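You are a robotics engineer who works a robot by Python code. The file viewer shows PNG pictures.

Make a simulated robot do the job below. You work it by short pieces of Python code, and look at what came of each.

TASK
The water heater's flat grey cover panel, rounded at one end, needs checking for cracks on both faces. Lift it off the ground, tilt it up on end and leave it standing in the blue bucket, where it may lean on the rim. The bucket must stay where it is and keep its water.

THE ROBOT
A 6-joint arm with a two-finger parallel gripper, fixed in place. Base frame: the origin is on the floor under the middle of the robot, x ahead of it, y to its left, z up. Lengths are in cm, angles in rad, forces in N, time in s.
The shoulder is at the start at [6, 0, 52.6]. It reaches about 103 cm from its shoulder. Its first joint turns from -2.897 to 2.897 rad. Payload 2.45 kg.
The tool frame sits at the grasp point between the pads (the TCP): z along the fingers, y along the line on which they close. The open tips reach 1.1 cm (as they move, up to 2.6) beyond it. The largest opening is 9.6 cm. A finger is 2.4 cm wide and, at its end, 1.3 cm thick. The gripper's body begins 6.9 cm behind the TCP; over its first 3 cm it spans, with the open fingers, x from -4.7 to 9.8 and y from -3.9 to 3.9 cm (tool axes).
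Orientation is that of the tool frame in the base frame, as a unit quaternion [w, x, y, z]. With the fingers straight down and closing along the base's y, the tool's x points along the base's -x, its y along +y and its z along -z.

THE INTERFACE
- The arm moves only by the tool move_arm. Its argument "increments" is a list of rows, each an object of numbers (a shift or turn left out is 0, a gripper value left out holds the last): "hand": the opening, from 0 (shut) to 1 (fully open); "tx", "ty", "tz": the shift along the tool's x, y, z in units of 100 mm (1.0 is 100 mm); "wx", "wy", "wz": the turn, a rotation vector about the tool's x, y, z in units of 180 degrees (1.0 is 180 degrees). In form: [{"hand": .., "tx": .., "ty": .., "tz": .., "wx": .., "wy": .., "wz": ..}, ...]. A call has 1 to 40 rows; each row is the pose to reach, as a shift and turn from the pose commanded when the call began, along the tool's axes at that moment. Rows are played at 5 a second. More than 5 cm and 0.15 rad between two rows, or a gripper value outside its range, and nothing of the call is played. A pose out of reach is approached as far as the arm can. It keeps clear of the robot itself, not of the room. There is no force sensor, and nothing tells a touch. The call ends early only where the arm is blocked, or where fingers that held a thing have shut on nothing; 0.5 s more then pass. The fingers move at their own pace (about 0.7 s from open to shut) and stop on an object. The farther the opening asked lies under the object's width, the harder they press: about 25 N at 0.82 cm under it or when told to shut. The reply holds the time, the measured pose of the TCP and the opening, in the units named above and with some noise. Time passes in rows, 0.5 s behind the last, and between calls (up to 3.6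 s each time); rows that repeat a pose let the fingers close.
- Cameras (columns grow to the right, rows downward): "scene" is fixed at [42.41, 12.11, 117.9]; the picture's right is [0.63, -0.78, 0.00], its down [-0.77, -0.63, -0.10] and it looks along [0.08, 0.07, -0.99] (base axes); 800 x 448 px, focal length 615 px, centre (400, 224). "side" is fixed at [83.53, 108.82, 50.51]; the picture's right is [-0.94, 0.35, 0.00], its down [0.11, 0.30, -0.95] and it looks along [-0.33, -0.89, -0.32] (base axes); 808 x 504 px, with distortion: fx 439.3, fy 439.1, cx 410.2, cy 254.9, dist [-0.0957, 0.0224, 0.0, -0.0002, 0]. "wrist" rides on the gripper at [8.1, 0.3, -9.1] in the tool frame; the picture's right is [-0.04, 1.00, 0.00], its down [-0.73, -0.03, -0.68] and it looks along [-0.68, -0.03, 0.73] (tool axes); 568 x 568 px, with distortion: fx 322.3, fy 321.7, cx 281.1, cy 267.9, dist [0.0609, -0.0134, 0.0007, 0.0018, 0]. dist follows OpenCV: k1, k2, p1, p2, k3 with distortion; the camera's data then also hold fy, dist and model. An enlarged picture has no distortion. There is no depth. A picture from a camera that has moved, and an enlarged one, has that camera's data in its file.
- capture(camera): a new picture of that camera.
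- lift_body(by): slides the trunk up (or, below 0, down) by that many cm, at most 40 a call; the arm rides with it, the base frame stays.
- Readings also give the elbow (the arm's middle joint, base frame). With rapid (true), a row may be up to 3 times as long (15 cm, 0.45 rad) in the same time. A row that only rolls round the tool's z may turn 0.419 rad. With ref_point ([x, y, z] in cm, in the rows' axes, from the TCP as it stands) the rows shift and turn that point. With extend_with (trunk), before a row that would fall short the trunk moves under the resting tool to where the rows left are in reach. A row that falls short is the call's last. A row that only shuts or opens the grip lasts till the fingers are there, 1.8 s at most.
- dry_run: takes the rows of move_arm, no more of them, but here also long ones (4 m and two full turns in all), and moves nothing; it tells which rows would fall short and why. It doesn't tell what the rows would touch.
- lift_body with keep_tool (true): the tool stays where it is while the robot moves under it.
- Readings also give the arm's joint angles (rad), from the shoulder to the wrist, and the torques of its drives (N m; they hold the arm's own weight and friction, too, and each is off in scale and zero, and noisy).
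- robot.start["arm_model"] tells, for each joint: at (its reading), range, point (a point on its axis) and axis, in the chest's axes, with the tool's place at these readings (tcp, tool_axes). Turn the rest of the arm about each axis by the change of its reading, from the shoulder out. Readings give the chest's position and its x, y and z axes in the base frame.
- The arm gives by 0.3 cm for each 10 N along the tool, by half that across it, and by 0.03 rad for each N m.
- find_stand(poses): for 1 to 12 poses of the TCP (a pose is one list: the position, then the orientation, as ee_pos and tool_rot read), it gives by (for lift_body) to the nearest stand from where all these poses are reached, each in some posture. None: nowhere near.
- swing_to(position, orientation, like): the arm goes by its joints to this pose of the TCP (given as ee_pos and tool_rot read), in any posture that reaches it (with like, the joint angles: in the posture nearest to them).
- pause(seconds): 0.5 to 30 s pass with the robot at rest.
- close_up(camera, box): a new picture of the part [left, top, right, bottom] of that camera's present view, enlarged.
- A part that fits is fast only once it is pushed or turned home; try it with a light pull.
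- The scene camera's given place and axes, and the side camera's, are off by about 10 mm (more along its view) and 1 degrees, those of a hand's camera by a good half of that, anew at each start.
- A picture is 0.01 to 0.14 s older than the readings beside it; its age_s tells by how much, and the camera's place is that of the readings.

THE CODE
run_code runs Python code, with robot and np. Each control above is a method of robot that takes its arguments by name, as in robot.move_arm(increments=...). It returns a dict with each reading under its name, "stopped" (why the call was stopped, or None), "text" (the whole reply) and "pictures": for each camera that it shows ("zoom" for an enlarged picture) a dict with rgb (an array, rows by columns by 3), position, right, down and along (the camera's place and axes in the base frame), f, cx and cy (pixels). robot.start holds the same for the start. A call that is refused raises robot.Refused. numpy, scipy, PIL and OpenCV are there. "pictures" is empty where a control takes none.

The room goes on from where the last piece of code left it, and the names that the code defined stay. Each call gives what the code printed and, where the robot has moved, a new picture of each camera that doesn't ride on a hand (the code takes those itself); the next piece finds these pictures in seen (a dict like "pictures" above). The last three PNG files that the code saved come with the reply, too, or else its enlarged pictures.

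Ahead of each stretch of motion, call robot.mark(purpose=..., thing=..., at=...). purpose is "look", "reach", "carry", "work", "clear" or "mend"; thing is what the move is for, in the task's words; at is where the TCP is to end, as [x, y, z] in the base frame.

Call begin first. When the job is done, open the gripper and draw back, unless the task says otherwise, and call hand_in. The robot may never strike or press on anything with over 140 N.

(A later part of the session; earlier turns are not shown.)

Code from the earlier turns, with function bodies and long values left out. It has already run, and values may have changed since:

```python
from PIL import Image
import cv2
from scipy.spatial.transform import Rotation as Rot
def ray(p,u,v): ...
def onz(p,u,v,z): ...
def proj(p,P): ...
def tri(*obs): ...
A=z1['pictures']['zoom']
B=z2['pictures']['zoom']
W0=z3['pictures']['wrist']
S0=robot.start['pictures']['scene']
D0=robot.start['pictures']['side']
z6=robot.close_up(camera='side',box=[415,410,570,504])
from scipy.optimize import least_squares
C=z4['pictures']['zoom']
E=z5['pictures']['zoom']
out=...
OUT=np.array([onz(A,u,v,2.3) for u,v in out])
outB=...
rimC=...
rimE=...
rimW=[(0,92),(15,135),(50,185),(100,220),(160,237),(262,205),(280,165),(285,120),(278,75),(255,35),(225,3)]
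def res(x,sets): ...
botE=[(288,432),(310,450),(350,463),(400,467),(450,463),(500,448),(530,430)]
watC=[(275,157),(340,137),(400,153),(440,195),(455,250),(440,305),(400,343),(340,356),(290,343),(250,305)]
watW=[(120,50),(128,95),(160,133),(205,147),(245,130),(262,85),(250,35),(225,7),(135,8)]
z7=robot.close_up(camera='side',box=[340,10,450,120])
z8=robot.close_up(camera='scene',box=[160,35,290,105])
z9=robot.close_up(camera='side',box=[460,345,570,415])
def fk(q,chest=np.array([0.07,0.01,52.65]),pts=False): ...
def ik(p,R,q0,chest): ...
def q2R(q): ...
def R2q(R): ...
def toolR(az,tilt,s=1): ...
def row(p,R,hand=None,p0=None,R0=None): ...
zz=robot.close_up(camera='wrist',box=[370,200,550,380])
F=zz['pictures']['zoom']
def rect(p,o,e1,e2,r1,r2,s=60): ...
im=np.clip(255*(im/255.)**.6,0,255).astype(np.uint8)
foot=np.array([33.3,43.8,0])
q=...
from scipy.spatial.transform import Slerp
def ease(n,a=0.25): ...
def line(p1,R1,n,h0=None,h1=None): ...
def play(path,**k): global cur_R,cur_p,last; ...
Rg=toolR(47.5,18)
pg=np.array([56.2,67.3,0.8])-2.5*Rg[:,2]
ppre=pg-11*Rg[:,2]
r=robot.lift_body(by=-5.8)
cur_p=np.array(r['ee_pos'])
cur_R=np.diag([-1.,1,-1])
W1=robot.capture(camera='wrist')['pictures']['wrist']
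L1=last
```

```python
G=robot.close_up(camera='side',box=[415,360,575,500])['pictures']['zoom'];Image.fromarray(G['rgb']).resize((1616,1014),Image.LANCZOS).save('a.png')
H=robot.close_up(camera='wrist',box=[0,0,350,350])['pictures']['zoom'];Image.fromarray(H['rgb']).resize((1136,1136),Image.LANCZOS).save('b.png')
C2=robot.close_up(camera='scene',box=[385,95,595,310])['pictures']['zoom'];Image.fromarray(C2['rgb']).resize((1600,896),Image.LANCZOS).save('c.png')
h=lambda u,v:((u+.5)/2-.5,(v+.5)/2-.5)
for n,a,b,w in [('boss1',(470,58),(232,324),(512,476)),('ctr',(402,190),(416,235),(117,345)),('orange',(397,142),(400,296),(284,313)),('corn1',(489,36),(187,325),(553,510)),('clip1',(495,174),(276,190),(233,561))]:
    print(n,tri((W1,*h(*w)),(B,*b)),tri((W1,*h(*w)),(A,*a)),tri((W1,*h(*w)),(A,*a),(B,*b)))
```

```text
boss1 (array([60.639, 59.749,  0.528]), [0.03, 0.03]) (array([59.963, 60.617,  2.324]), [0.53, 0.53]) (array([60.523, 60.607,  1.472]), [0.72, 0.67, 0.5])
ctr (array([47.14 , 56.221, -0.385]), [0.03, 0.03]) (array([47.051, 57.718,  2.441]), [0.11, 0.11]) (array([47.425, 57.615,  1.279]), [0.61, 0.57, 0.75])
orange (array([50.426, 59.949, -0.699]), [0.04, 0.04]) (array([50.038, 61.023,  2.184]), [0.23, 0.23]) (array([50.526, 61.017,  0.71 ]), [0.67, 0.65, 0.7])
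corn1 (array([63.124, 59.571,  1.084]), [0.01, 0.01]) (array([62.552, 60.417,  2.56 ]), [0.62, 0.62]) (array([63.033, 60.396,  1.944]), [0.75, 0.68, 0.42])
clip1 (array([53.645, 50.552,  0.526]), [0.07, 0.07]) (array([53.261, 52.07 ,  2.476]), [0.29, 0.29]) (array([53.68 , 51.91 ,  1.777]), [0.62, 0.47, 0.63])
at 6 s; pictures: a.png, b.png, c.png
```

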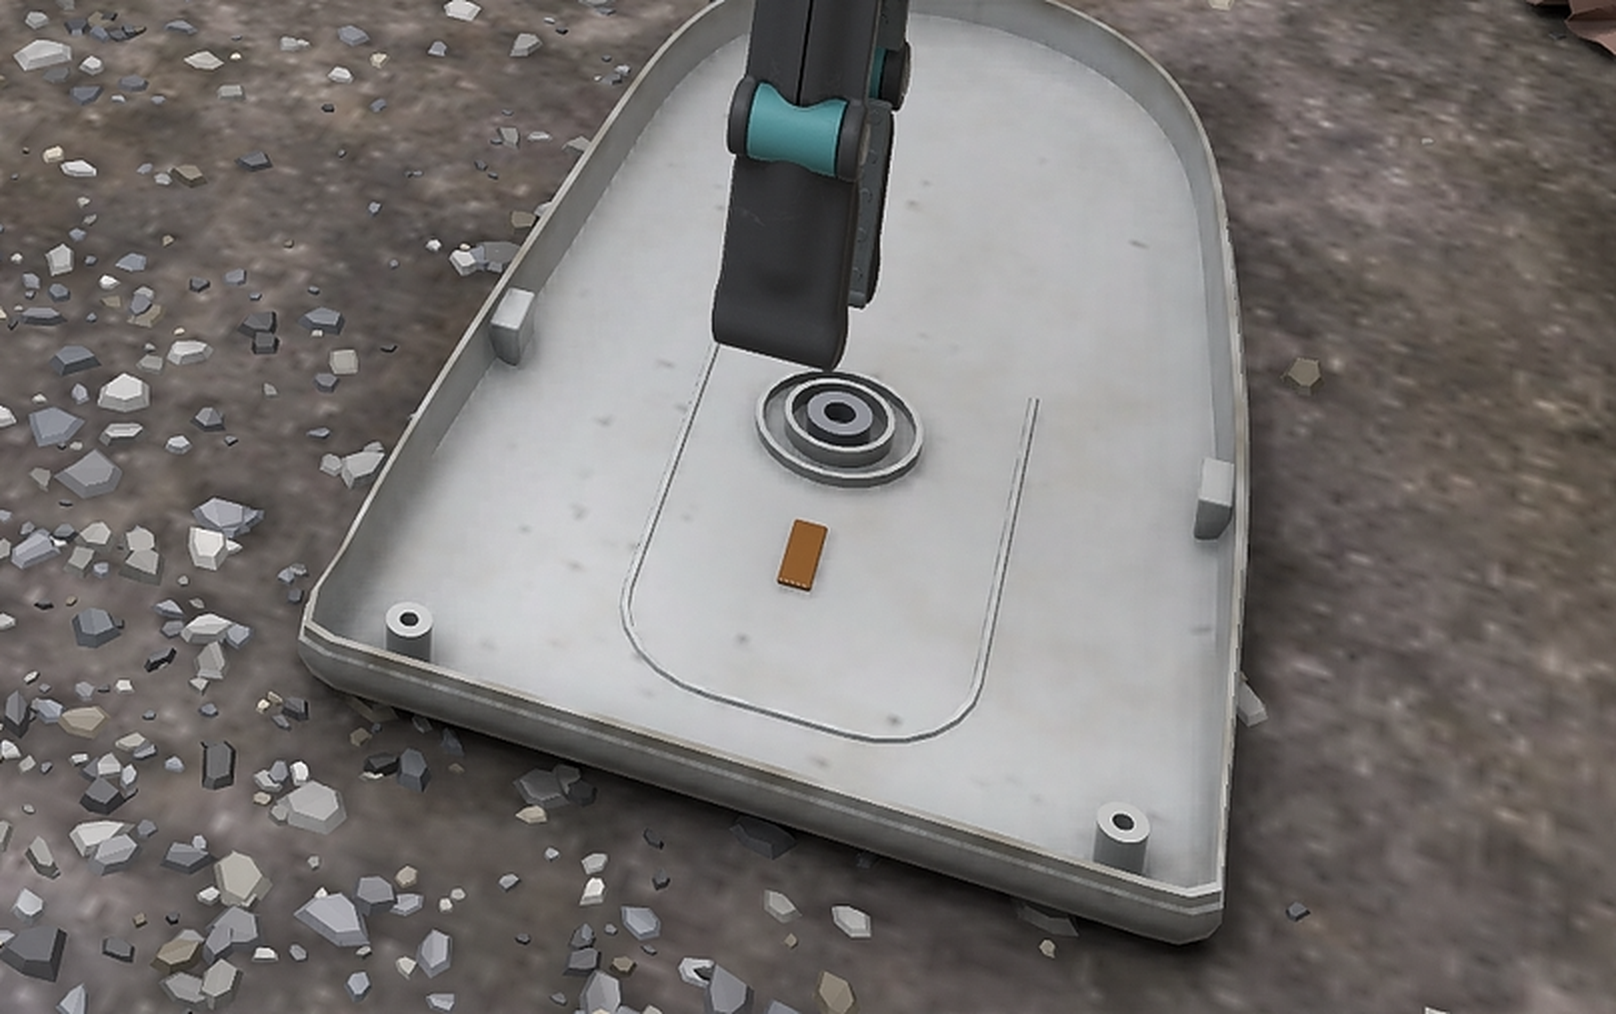

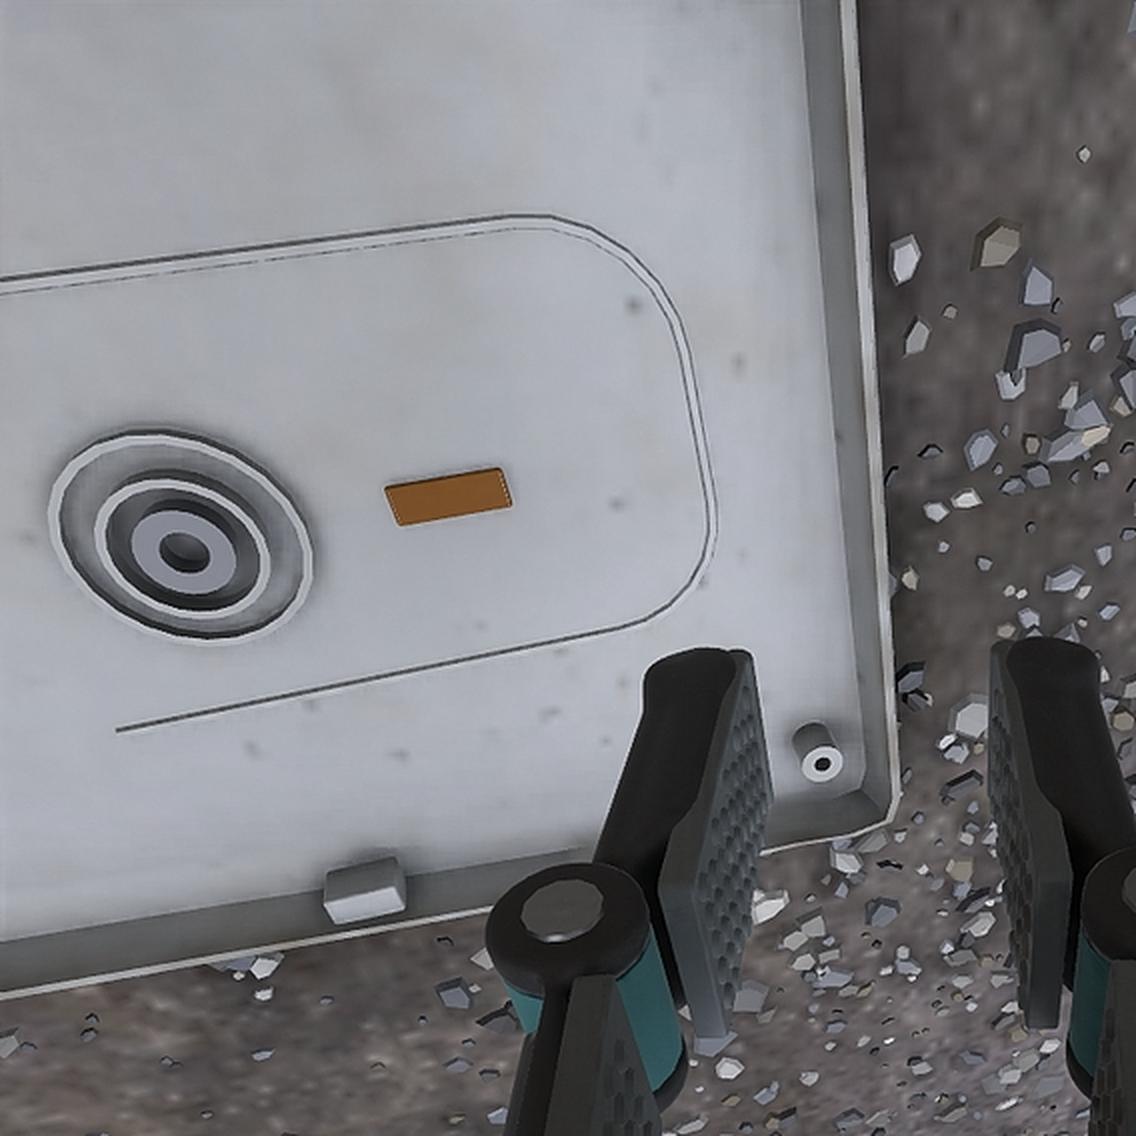

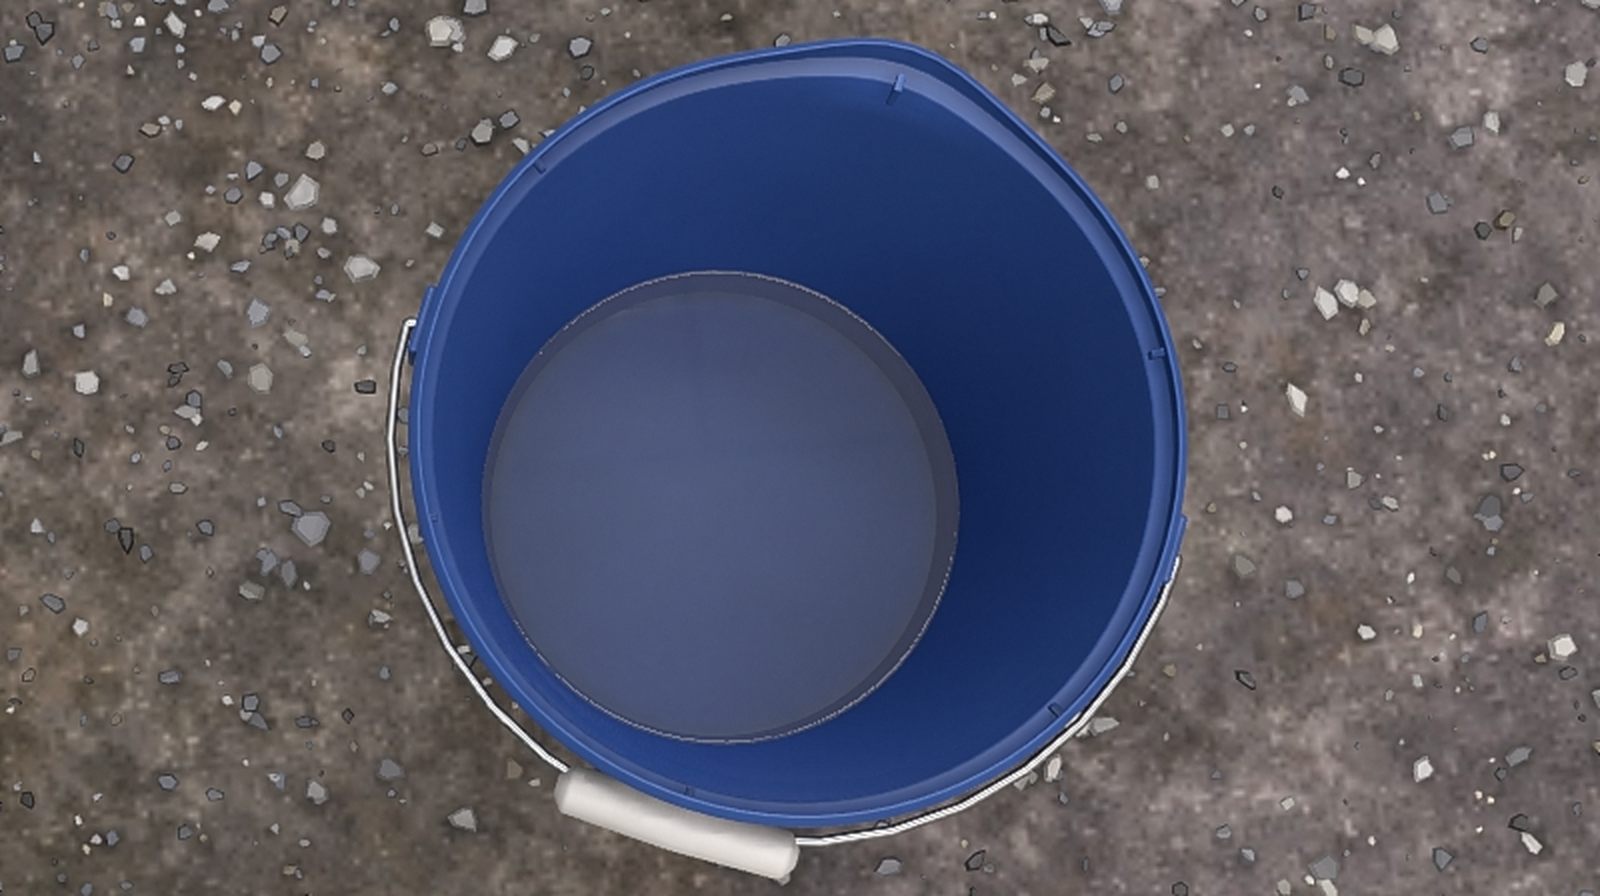

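```python
Z8=z8['pictures']['zoom'];Z7=z7['pictures']['zoom'];Z6=z6['pictures']['zoom'];Z9=z9['pictures']['zoom']
SZ=robot.close_up(camera='scene',box=[200,0,440,135])['pictures']['zoom']
SZ2=robot.close_up(camera='scene',box=[260,110,500,245])['pictures']['zoom']
DZ=robot.close_up(camera='side',box=[260,370,480,504])['pictures']['zoom']
ex=np.array([1.,0,0]);ey=np.array([0,1.,0]);ez=np.array([0,0,1.])
X0,Y0,SC=40,0,10
def ortho(p): return rect(p,np.array([0,0,.15]),ex,ey,(X0,95),(Y0,90),SC)
ims={k:ortho(p) for k,p in dict(W1=W1,SZ=SZ,DZ=DZ,W0=W0).items()}
Image.fromarray(np.hstack(list(ims.values()))).save('a.png')
p1=np.array(L1['ee_pos']);R1=q2R(L1['tool_rot'])
im=rect(W1,p1+1.2*R1[:,0],R1[:,1],R1[:,2],(-5,5),(-7,4),80)
im=np.clip(255*(im/255.)**.6,0,255).astype(np.uint8)
for i in range(11):cv2.line(im,(i*80,0),(i*80,879),(255,255,0) if i!=5 else (255,0,0),1)
for i in range(12):cv2.line(im,(0,i*80),(799,i*80),(255,255,0) if i!=7 else (255,0,0),1)
Image.fromarray(im).save('b.png')
```

```text
at 6 s; pictures: b.png
```

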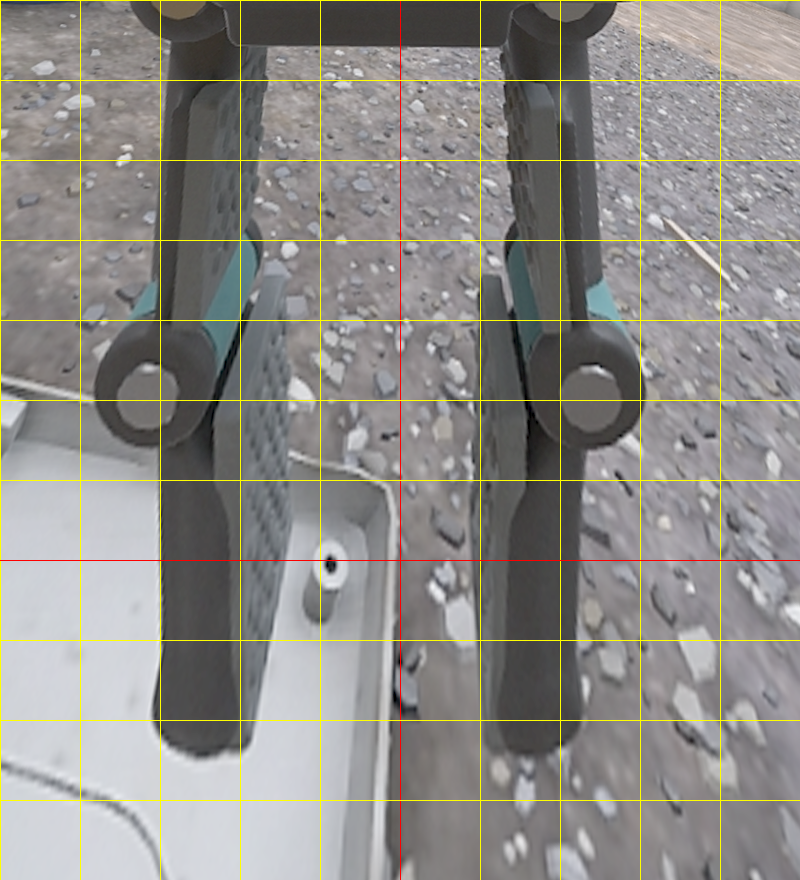

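```python
def hp(im):
    g=cv2.cvtColor(im,cv2.COLOR_RGB2GRAY).astype(np.float32);return cv2.GaussianBlur(g,(0,0),1.5)-cv2.GaussianBlur(g,(0,0),10)
def gmatch(pa,pb,thr=.62,w=25,sr=35,step=35):
    ia,ib=ortho(pa),ortho(pb);a,b=hp(ia),hp(ib);o=[]
    for y in range(w+sr,a.shape[0]-w-sr,step):
        for x in range(w+sr,a.shape[1]-w-sr,step):
            if (ia[y-w-8:y+w+8,x-w-8:x+w+8].sum(2)==0).any() or (ib[y-w-20:y+w+20,x-w-20:x+w+20].sum(2)==0).any():continue
            P=np.array([X0+x/SC,Y0+y/SC,.15])
            if cv2.pointPolygonTest(OUT[:,:2].astype(np.float32),(P[0],P[1]),True)>-5.5 or np.hypot(P[0]-61,P[1]-10)<21:continue
            m=cv2.matchTemplate(b[y-w-sr:y+w+sr+1,x-w-sr:x+w+sr+1],a[y-w:y+w+1,x-w:x+w+1],cv2.TM_CCOEFF_NORMED)
            _,v,_,l=cv2.minMaxLoc(m)
            if v>thr:o.append((P,P+np.array([l[0]-sr,l[1]-sr,0])/SC))
    if not o:return []
    d=np.array([q-p for p,q in o]);md=np.median(d,0);k=np.linalg.norm(d-md,axis=1)<.9
    print(len(o),k.sum(),md)
    return [[(pa,*proj(pa,p)[0]),(pb,*proj(pb,q)[0])] for (p,q),kk in zip(o,k) if kk]
GM=gmatch(W1,SZ)+gmatch(W1,DZ,.5)+gmatch(W0,SZ)+gmatch(SZ,DZ,.55)+gmatch(W0,W1)
p0=np.array([56.97,22.99,52.25]);R0=q2R(robot.start['tool_rot'])
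for p in (A,C,C2,Z8,SZ,SZ2,S0):p['k']=0
for p in (B,E,G,DZ,Z7,Z6,Z9,D0):p['k']=1
for p in (W0,F):p['k']=2;p['tool']=(np.array(robot.start['ee_pos']),R0)
for p in (W1,H):p['k']=2;p['tool']=(p1,R1)
print(R0.T@(W0['position']-W0['tool'][0]),R1.T@(W1['position']-p1),R1.T@(H['position']-p1))
def corr(p,c):
    k=p['k'];t=c[6*k:6*k+3];w=c[6*k+3:6*k+6]
    if k==2:t=p['tool'][1]@t;w=p['tool'][1]@w
    M=Rot.from_rotvec(w).as_matrix();q=dict(p);q['position']=p['position']+t
    for n in ('right','down','along'):q[n]=M@p[n]
    return q
PT=dict(boss1=[(Z8,632,143),(G,*h(409,619)),(H,*h(822,764)),(W0,520,51)],boss2=[(Z8,140,219),(G,*h(1123,821))],
 ctr=[(A,402,190),(G,*h(839,411)),(H,*h(184,552))],orange=[(Z8,424,387),(G,*h(802,553)),(H,*h(449,497))],
 s1=[(Z8,318,273),(G,*h(894,720)),(H,*h(633,304))],s2=[(Z8,436,290),(G,*h(743,638)),(H,*h(617,503))],s3=[(Z8,351,213),(G,*h(824,767)),(H,*h(739,362))],
 c1=[(Z8,686,83),(G,*h(307,622)),(H,*h(890,821))],c2=[(Z8,69,179),(G,*h(1217,887))])
# points fixed in the tool: nominal place, sigma, observations (sign of x, sign of y)
TP=[([1.35,2.75,-2.0],[.15,.15,.3],[(W1,*h(353,564),1,-1,1),(W1,*h(716,553),1,1,1),(G,*h(866,137),1,1,1),(G,*h(906,73),1,-1,1)]),
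    ([1.35,6.05,-3.5],[.15,.15,.3],[(W0,41,326,1,-1,0),(W0,498,315,1,1,0),(Z7,372,334,-1,1,0),(Z7,293,348,-1,-1,0)]),
    ([1.1,1.48,2.5],[.08,.04,.08],[(H,*h(751,657),1,-1,1),(H,*h(992,648),1,1,1),(H,*h(773,795),-1,-1,1),(H,*h(990,787),-1,1,1),(G,*h(860,306),1,-1,1)]),
    ([1.1,4.79,1.0],[.08,.04,.08],[(F,100,63,1,1,0),(F,63,212,-1,1,0)])]
TOOLS=[W0['tool'],(p1,R1)]
def solve():
    def rs(c,show=False):
        cache={}
        def cp(p):
            if id(p) not in cache:cache[id(p)]=corr(p,c)
            return cache[id(p)]
        r=list(c/np.array(([.8]*3+[.012]*3)*2+[.4]*3+[.007]*3))
        def pt(rays,prior=None,sig=None):
            Ms=[];bs=[]
            for o,d,s in rays:
                M=(np.eye(3)-np.outer(d,d))/s;Ms.append(M);bs.append(M@o)
            if prior is not None:Ms.append(np.diag(1/np.array(sig)));bs.append(np.array(prior)/sig)
            M=np.vstack(Ms);b=np.concatenate(bs);X=np.linalg.lstsq(M,b,rcond=None)[0];return X,M@X-b
        sg=lambda p:.15 if p is W0 else (.05 if p['k']==2 else .07)
        out={}
        for n,ob in PT.items():
            X,e=pt([(*ray(cp(p),u,v),sg(p)) for p,u,v in ob]);r+=list(e);out[n]=X
            if show:print(n,X,round(np.abs(e).max(),1))
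        for ob in GM:
            X,e=pt([(*ray(cp(p),u,v),3*sg(p)) for p,u,v in ob],[0,0,.15],[1e4,1e4,.3]);r+=list(e[:-3])+[e[-1]]
        for nom,sig,ob in TP:
            rays=[]
            for p,u,v,sx,sy,ti in ob:
                o,d=ray(cp(p),u,v);tp,tR=TOOLS[ti];S=np.array([sx,sy,1]);rays.append((S*(tR.T@(o-tp)),S*(tR.T@d),.03 if p['k']==2 else .12))
            X,e=pt(rays,nom,sig);r+=list(e)
            if show:print('tool',X,round(np.abs(e).max(),1))
        return out if show else np.array(r)
    s=least_squares(rs,np.zeros(18),loss='soft_l1',x_scale=np.array(([1]*3+[.01]*3)*3),max_nfev=25)
    print(s.x.reshape(3,6),np.std(s.fun));return s.x,rs(s.x,True)
cal,XP=solve()
```

```text
16 16 [1.05 0.9  0.  ]
24 24 [1.3 0.6 0. ]
25 25 [-0.1  2.   0. ]
30 30 [ 0.3  -0.35  0.  ]
49 49 [-1.1  1.   0. ]
[ 8.187  0.448 -9.025] [ 8.131  0.309 -9.054] [ 8.131  0.309 -9.054]
[[ 0.072  0.258 -1.748 -0.004 -0.003  0.006]
 [-0.352  0.323  0.385 -0.     0.003  0.002]
 [ 0.096  0.192 -0.104 -0.012  0.001 -0.009]] 0.24795578575829003
boss1 [60.472 60.437  1.463] 0.6
boss2 [48.892 70.663  1.506] 0.2
ctr [47.387 57.297  1.013] 0.5
orange [50.495 60.73   0.496] 0.1
s1 [51.165 65.758  0.386] 0.1
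s2 [53.097 62.533  0.408] 0.1
s3 [53.301 66.264  0.334] 0.7
c1 [62.915 60.244  1.956] 0.7
c2 [48.432 73.001  1.931] 0.2
tool [ 1.328  2.75  -2.184] 1.8
tool [ 1.204  6.156 -3.553] 2.9
tool [1.103 1.499 2.451] 0.8
tool [1.189 4.892 0.934] 2.6
at 6 s; pictures: none, as the robot has not moved
```

```python
cc=lambda p:corr(p,cal)
v=XP['boss2']-XP['boss1'];v[2]=0;v/=np.linalg.norm(v);u=np.array([v[1],-v[0],0]);AZ=np.degrees(np.arctan2(u[1],u[0]))
M0=(XP['c1']+XP['c2'])/2;M0[2]=0;print(AZ,M0)
loc=lambda P:np.array([(P-M0)@u,(P-M0)@v,P[2]])
for n,P in XP.items():print(n,loc(P))
print('H')
for n,px,z in (('in bottom',(835,438),.35),('in top',(864,438),1.95),('out top',(877,438),1.95),('step',(883,438),1.7),('in bottom',(803,50),.4),('in top',(841,50),1.95),('out top',(856,50),1.95),('step',(861,50),1.7)):print(n,loc(onz(cc(H),*h(*px),z)))
print('Z8')
for n,px,z in (('in bottom',(390,149),.35),('in top',(386,120),1.95),('out top',(385,114),1.95)):print(n,loc(onz(cc(Z8),*px,z)))
OUTL=np.array([loc(onz(cc(A),a,b,1.95)) for a,b in out]);print(OUTL)
print(np.array([loc(onz(cc(B),a,b,1.95)) for a,b in outB]))
def circ(p,pts,z):
    s=least_squares(lambda x:res([x[0],x[1],z,x[2]],[(cc(p),pts)]),[60,10,10]);return s.x,np.std(s.fun)
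s=least_squares(res,[60,10,26,13],args=([(cc(C),rimC),(cc(E),rimE),(cc(W0),rimW)],));print('rim',s.x,np.std(s.fun))
inn=[h(*x) for x in [(545,175),(680,97),(820,77),(900,90),(1000,148),(1100,258),(1148,360),(1152,470),(1115,605),(1048,705),(940,778),(820,801),(690,785),(560,715),(470,590),(435,450),(455,310)]]
print('inner',circ(C2,inn,24.3));cx=circ(C2,inn,24.3)[0]
for a in inn:
    P=onz(cc(C2),*a,24.3)[:2]-cx[:2];print(round(np.degrees(np.arctan2(P[1],P[0]))),round(np.linalg.norm(P),2),end='; ')
print('\nfloor',circ(C2,[h(*x) for x in [(720,291),(850,340),(925,450),(935,540),(880,665),(600,322),(510,420),(491,520),(530,640)]],0.6))
print('base',circ(E,botE,0))
s=least_squares(res,[60,10,5,10],args=([(cc(C),watC),(cc(W0),watW)],));print('water',s.x,np.std(s.fun))
K=robot.close_up(camera='side',box=[415,430,475,475])['pictures']['zoom'];Image.fromarray(np.clip(255*(K['rgb']/255.)**.6,0,255).astype(np.uint8)).save('a.png')
K2=robot.close_up(camera='side',box=[505,455,565,500])['pictures']['zoom'];Image.fromarray(np.clip(255*(K2['rgb']/255.)**.6,0,255).astype(np.uint8)).save('b.png')
K3=robot.close_up(camera='wrist',box=[220,180,320,280])['pictures']['zoom'];Image.fromarray(K3['rgb']).save('c.png')
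```

```text
48.55417841293397 [55.674 66.622  0.   ]
boss1 [-1.46  -7.691  1.463]
boss2 [-1.46   7.758  1.506]
ctr [-12.475   0.038   1.013]
orange [-7.845 -0.019  0.496]
s1 [-3.632  2.807  0.386]
s2 [-4.77  -0.775  0.408]
s3 [-1.839  1.542  0.334]
c1 [ 0.012 -9.65   1.956]
c2 [-0.012  9.65   1.931]
H
in bottom [-0.073 -0.275  0.35 ]
in top [0.122 0.262 1.95 ]
out top [0.387 0.217 1.95 ]
step [0.583 0.094 1.7  ]
in bottom [0.001 6.256 0.4  ]
in top [0.234 6.366 1.95 ]
out top [0.48  6.346 1.95 ]
step [0.635 6.313 1.7  ]
Z8
in bottom [0.036 0.049 0.35 ]
in top [ 0.301 -0.312  1.95 ]
out top [ 0.498 -0.306  1.95 ]
[[  0.042  -9.751   1.95 ]
 [ -3.18   -9.841   1.95 ]
 [ -9.666  -9.464   1.95 ]
 [-16.95   -8.789   1.95 ]
 [-23.239  -8.162   1.95 ]
 [-28.041  -7.124   1.95 ]
 [-30.887  -5.305   1.95 ]
 [-32.416  -2.621   1.95 ]
 [-32.641   0.932   1.95 ]
 [-31.716   3.888   1.95 ]
 [-29.549   6.243   1.95 ]
 [-26.082   7.735   1.95 ]
 [-21.425   8.644   1.95 ]
 [-14.475   9.366   1.95 ]
 [ -6.588   9.632   1.95 ]
 [  0.229   9.596   1.95 ]]
[[  0.016  -9.654   1.95 ]
 [ -3.993  -9.461   1.95 ]
 [-12.494  -8.8     1.95 ]
 [-19.845  -8.211   1.95 ]
 [-25.75   -7.245   1.95 ]
 [-29.692  -5.61    1.95 ]
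 [-32.083  -2.463   1.95 ]
 [-32.717   1.69    1.95 ]
 [-30.834   5.298   1.95 ]
 [-26.71    7.681   1.95 ]
 [-20.958   8.756   1.95 ]
 [-13.561   9.438   1.95 ]
 [ -5.756   9.658   1.95 ]
 [  0.224   9.725   1.95 ]]
rim [61.356 10.149 26.261 13.956] 0.2691465981264825
inner (array([61.63 , 10.116, 13.16 ]), np.float64(0.12503043911525677))
82 13.14; 57 13.14; 34 13.32; 22 13.42; 3 13.11; -21 13.0; -39 13.19; -56 12.98; -79 13.0; -98 13.24; -119 13.34; -138 13.2; -158 13.21; 179 13.25; 155 13.04; 132 13.03; 109 13.11; 
floor (array([61.455, 10.183, 10.14 ]), np.float64(0.035950378315582864))
base (array([60.841,  9.556, 10.682]), np.float64(0.02976061598640459))
water [61.407 10.228  3.977 10.527] 0.15003454555673998
at 6 s; pictures: a.png, b.png, c.png
```

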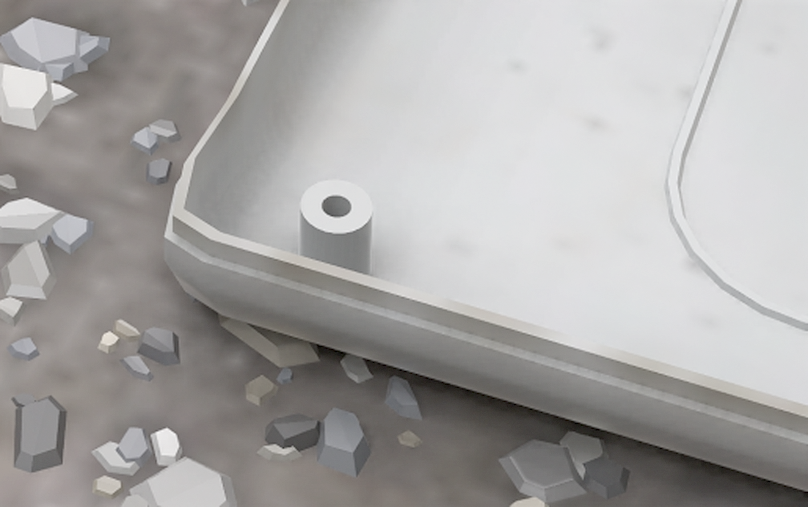

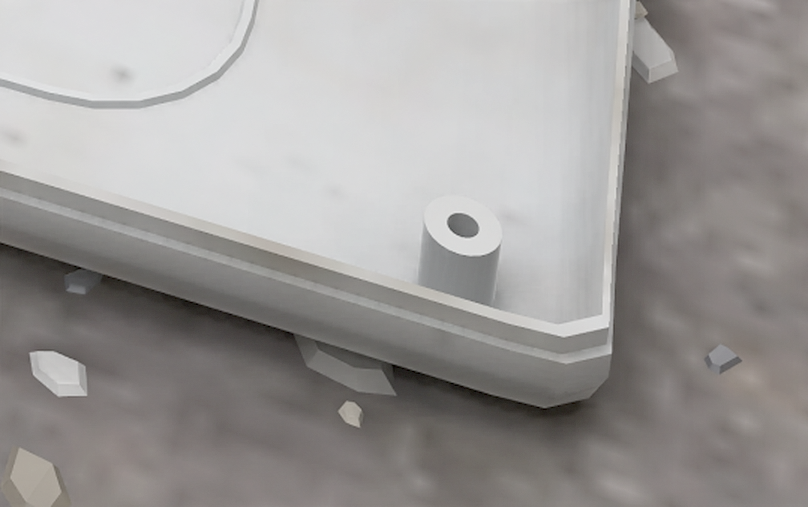

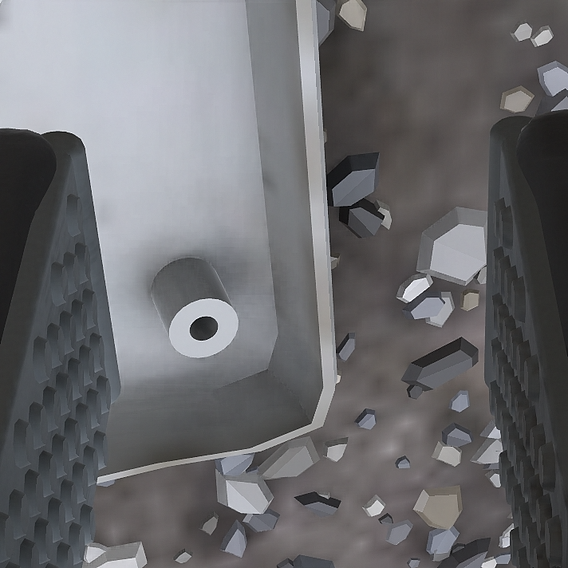

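```python
Rg=toolR(AZ,17)
tipg=M0+0.42*u+0.87*ez;pg=tipg-2.57*Rg[:,2];pa=pg+0.45*ez
robot.mark(purpose='reach',thing='grey cover panel',at=[float(x) for x in pg])
play(line(pa,Rg,9,0.3,0.2))
def wshot(box=None):
    r=robot.capture(camera='wrist') if box is None else robot.close_up(camera='wrist',box=box)
    p=list(r['pictures'].values())[0];p['k']=2;p['tool']=(np.array(last['ee_pos']),q2R(last['tool_rot']));return p
def fshot(cam,box):
    p=robot.close_up(camera=cam,box=box)['pictures']['zoom'];p['k']=0 if cam=='scene' else 1;return p
def save(p,n,s=2,g=1):
    im=np.clip(255*(p['rgb']/255.)**g,0,255).astype(np.uint8)
    Image.fromarray(im).resize((im.shape[1]*s,im.shape[0]*s),Image.LANCZOS).save(n)
L2=last
H2=wshot([40,20,380,360]);save(H2,'a.png')
G2=fshot('side',[440,420,540,495]);save(G2,'b.png',1,.7)
for n in ('boss1','orange','s1','s2','s3','c1'):print(n,proj(cc(H2),XP[n])[0]*2+.5)
```

```text
time_s: 8.0
ee_pos: [55.59, 66.3, 3.71]
tool_rot: [0.052, 0.349, 0.926, 0.135]
finger_gap: 1.87
joint angles: [-0.935, 1.607, 0.0, 0.504, -0.038, 0.74, 1.681]
joint torques: [-1.07, -53.41, -0.45, -12.87, -0.06, -0.63, -0.23]
elbow: [30.72, 33.44, 41.35]
joints allow a turn about the tool's z of: [1.222, -4.712]
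trunk travel left (down, up): [-0.3, 14.7]
chest position: [0.03, 0.04, 46.91]
chest axes: [[1.0, 0.0, -0.0001], [0.0, 1.0, -0.0004], [0.0001, 0.0004, 1.0]]
stopped None err [ 0.136 -0.074 -0.068] [ 0.006 -0.001 -0.003]
boss1 [ 681.503 1077.04 ]
orange [ 73.378 782.348]
s1 [370.275 498.348]
s2 [360.448 771.685]
s3 [553.641 570.187]
c1 [ 776.672 1138.892]
at 8 s; pictures: scene, side, a.png, b.png
```

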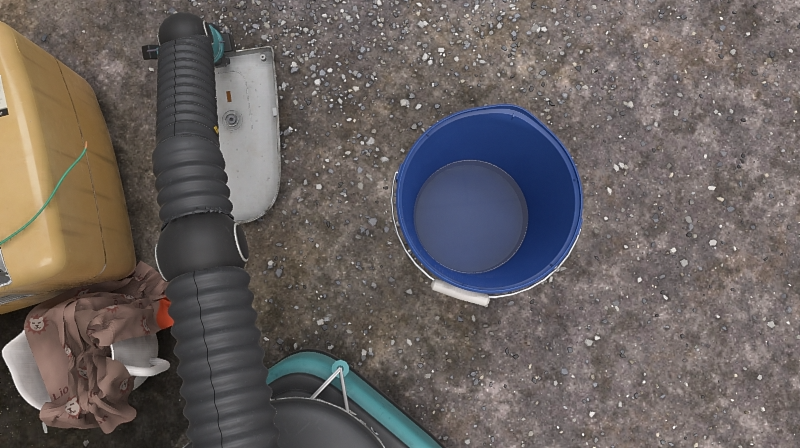

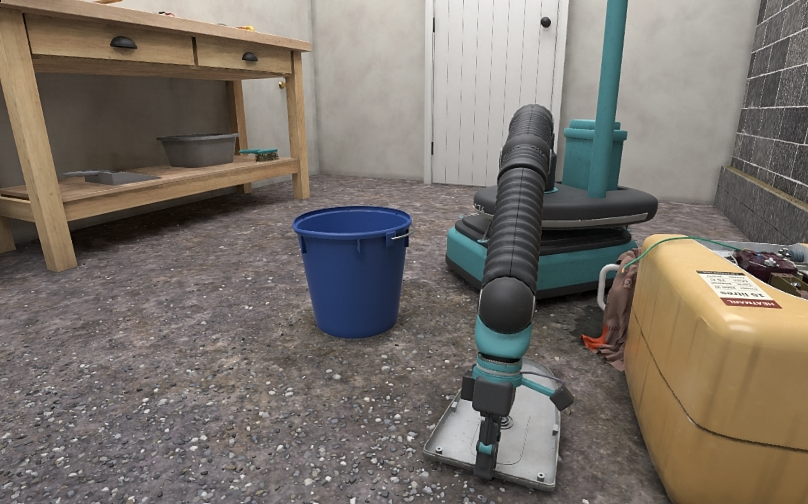

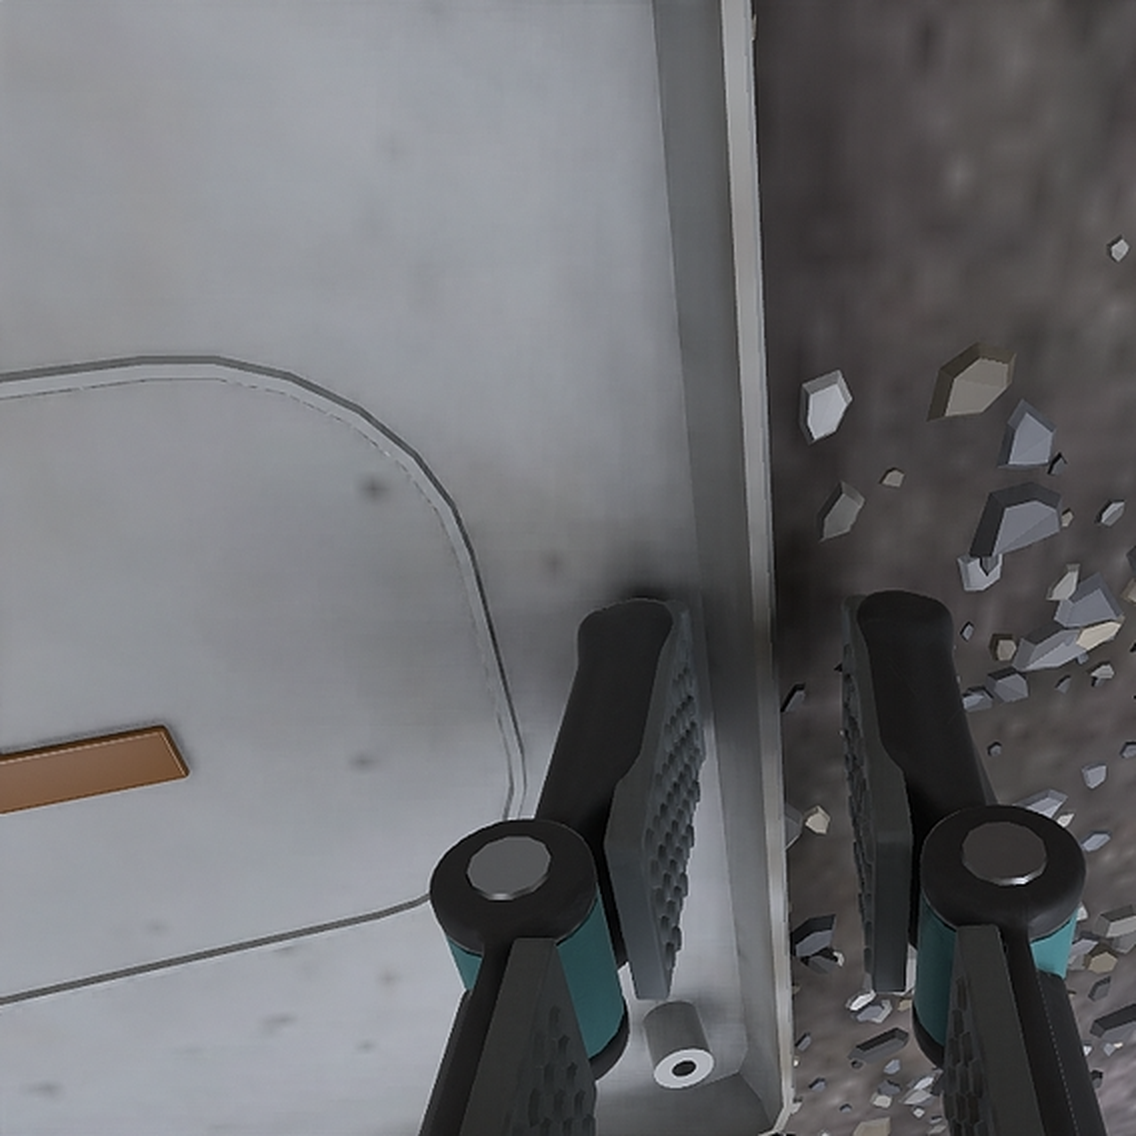

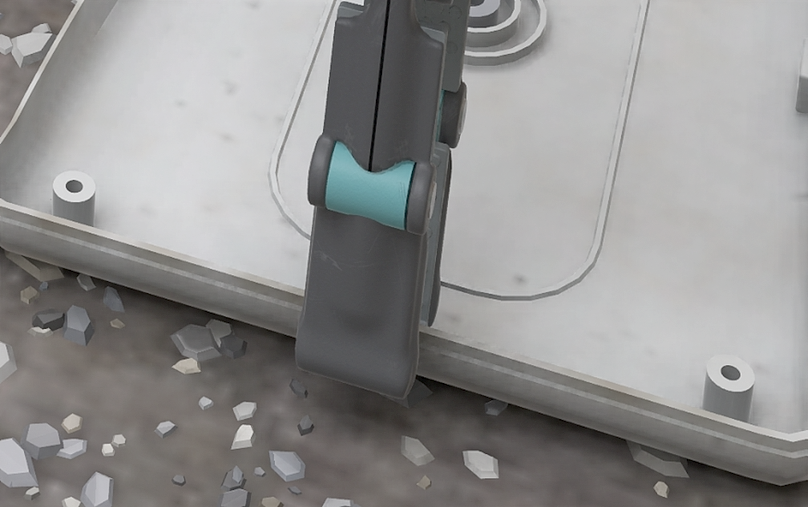

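```python
pg=pa-0.68*ez-0.05*u
robot.mark(purpose='reach',thing='grey cover panel',at=[float(x) for x in pg])
play([(pa+(pg-pa)*.6,Rg,0.16),(pg,Rg,0.13),(pg,Rg,0.0)])
L3=last
H3=wshot([40,20,380,360]);save(H3,'a.png')
G3=fshot('side',[415,345,575,500]);save(G3,'b.png',1,.7)
```

```text
time_s: 9.1
ee_pos: [55.46, 66.22, 3.25]
tool_rot: [0.052, 0.349, 0.925, 0.137]
finger_gap: 0.72
joint angles: [-0.937, 1.616, 0.0, 0.501, -0.038, 0.731, 1.686]
joint torques: [-1.23, -47.85, -0.63, -11.11, -0.37, 0.01, -0.25]
elbow: [30.39, 33.45, 40.99]
joints allow a turn about the tool's z of: [1.222, -4.712]
trunk travel left (down, up): [-0.3, 14.7]
chest position: [0.03, 0.03, 46.91]
chest axes: [[1.0, 0.0, 0.0], [0.0, 1.0, -0.0002], [0.0, 0.0002, 1.0]]
stopped None err [ 0.039 -0.116  0.152] [ 0.002 -0.    -0.002]
at 9 s; pictures: scene, side, a.png, b.png
```

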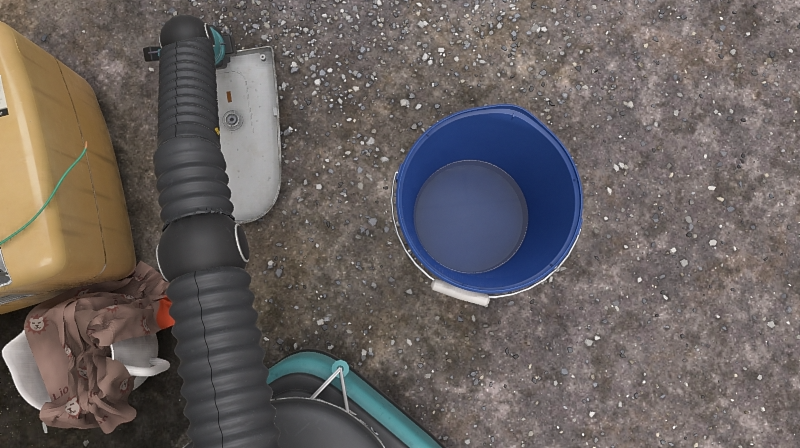

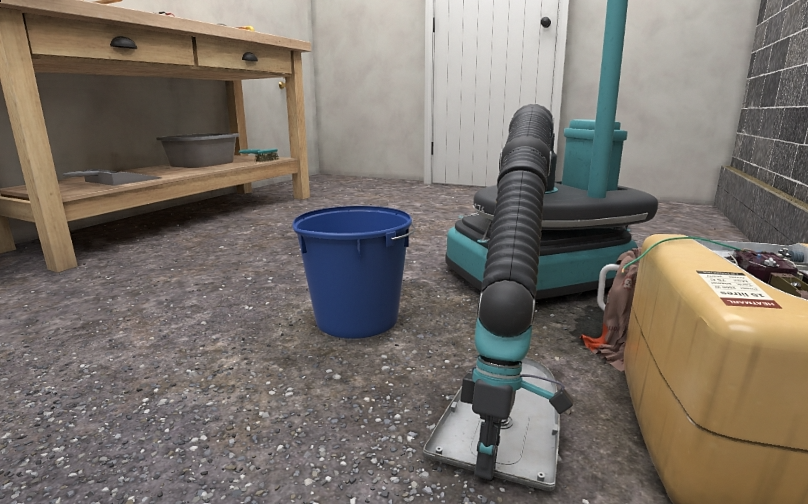

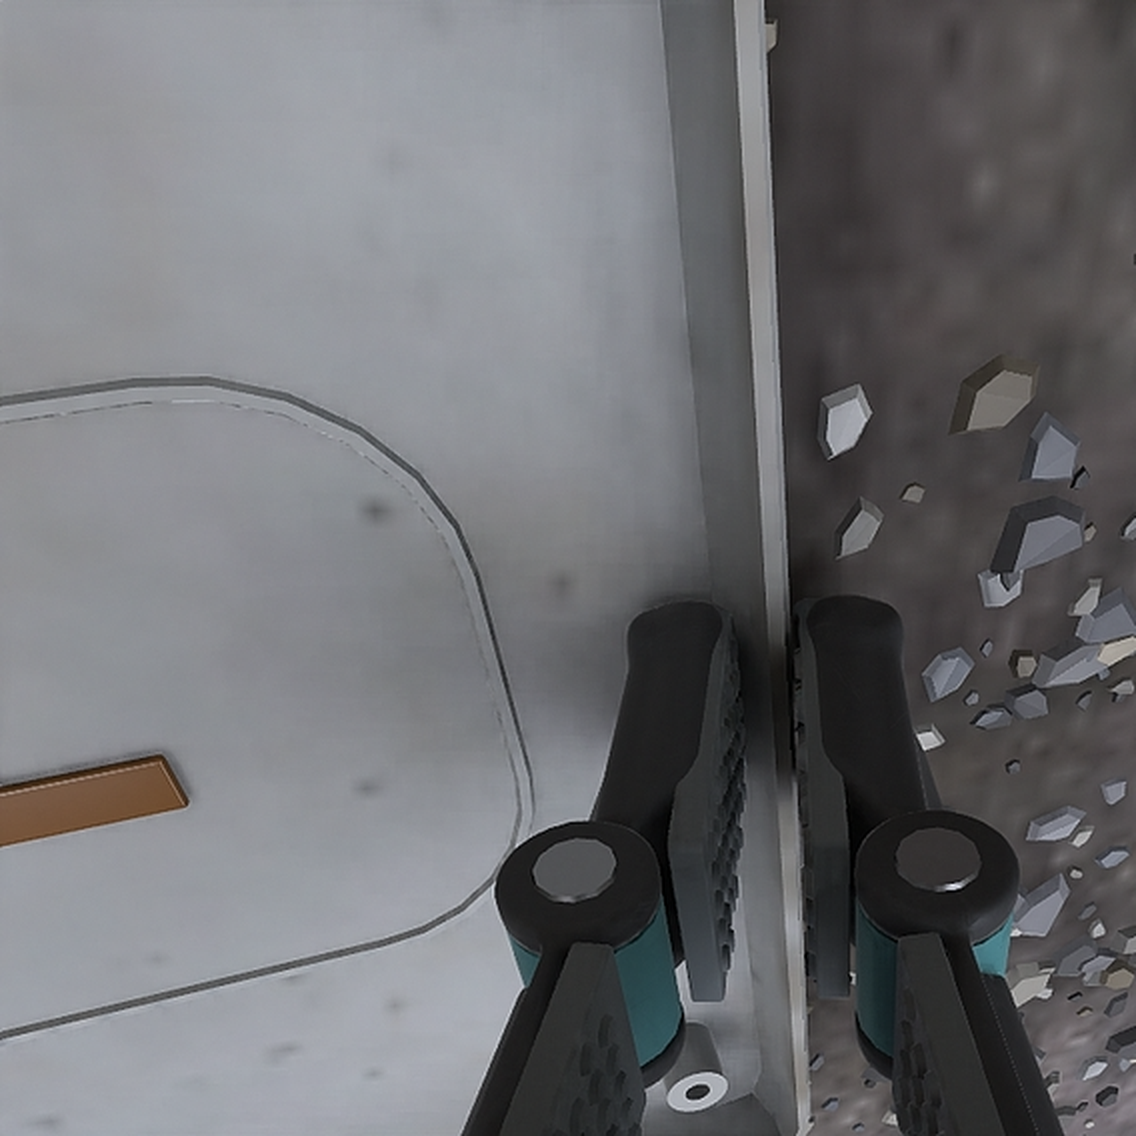

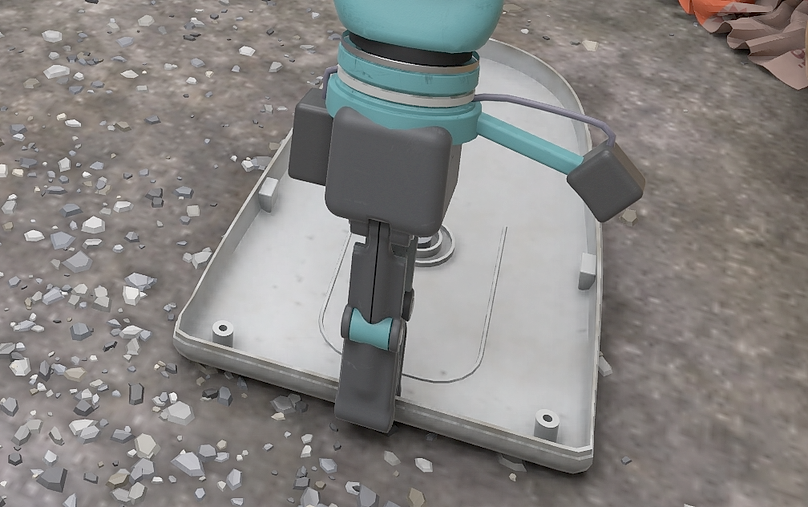

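```python
def panelR(az,th,roll=0):
    return (Rot.from_euler('z',az,degrees=True)*Rot.from_euler('y',-th,degrees=True)*Rot.from_euler('x',roll,degrees=True)).as_matrix()
footL=np.array([-32.2,0,0.1]);footW=M0+panelR(AZ,0)@footL
tipL=np.array([0.33,0,0.80])
path=[]
for s in ease(11,.35):
    th=21*s;R=toolR(AZ,17+2*s*s)
    path.append((footW+panelR(AZ,th)@(tipL-footL)-2.57*R[:,2],R,None))
robot.mark(purpose='carry',thing='grey cover panel',at=[float(x) for x in path[-1][0]])
play(path);L4=last
H4=wshot([40,20,380,360]);save(H4,'a.png')
G4=fshot('side',[400,310,600,480]);save(G4,'b.png',2,.8)
```

```text
time_s: 11.6
ee_pos: [53.83, 64.37, 14.76]
tool_rot: [0.058, 0.347, 0.923, 0.153]
finger_gap: 0.5
joint angles: [-0.941, 1.236, 0.0, 1.014, -0.058, 0.564, 1.705]
joint torques: [-1.47, -52.09, -0.4, -12.95, -0.29, -0.49, -0.13]
elbow: [30.08, 32.51, 56.5]
joints allow a turn about the tool's z of: [1.222, -4.712]
trunk travel left (down, up): [-0.3, 14.7]
chest position: [0.03, 0.04, 46.9]
chest axes: [[1.0, 0.0, -0.0001], [0.0, 1.0, -0.0004], [0.0001, 0.0004, 1.0]]
stopped None err [ 0.088 -0.065 -0.081] [ 0.003  0.    -0.004]
at 12 s; pictures: scene, side, a.png, b.png
```

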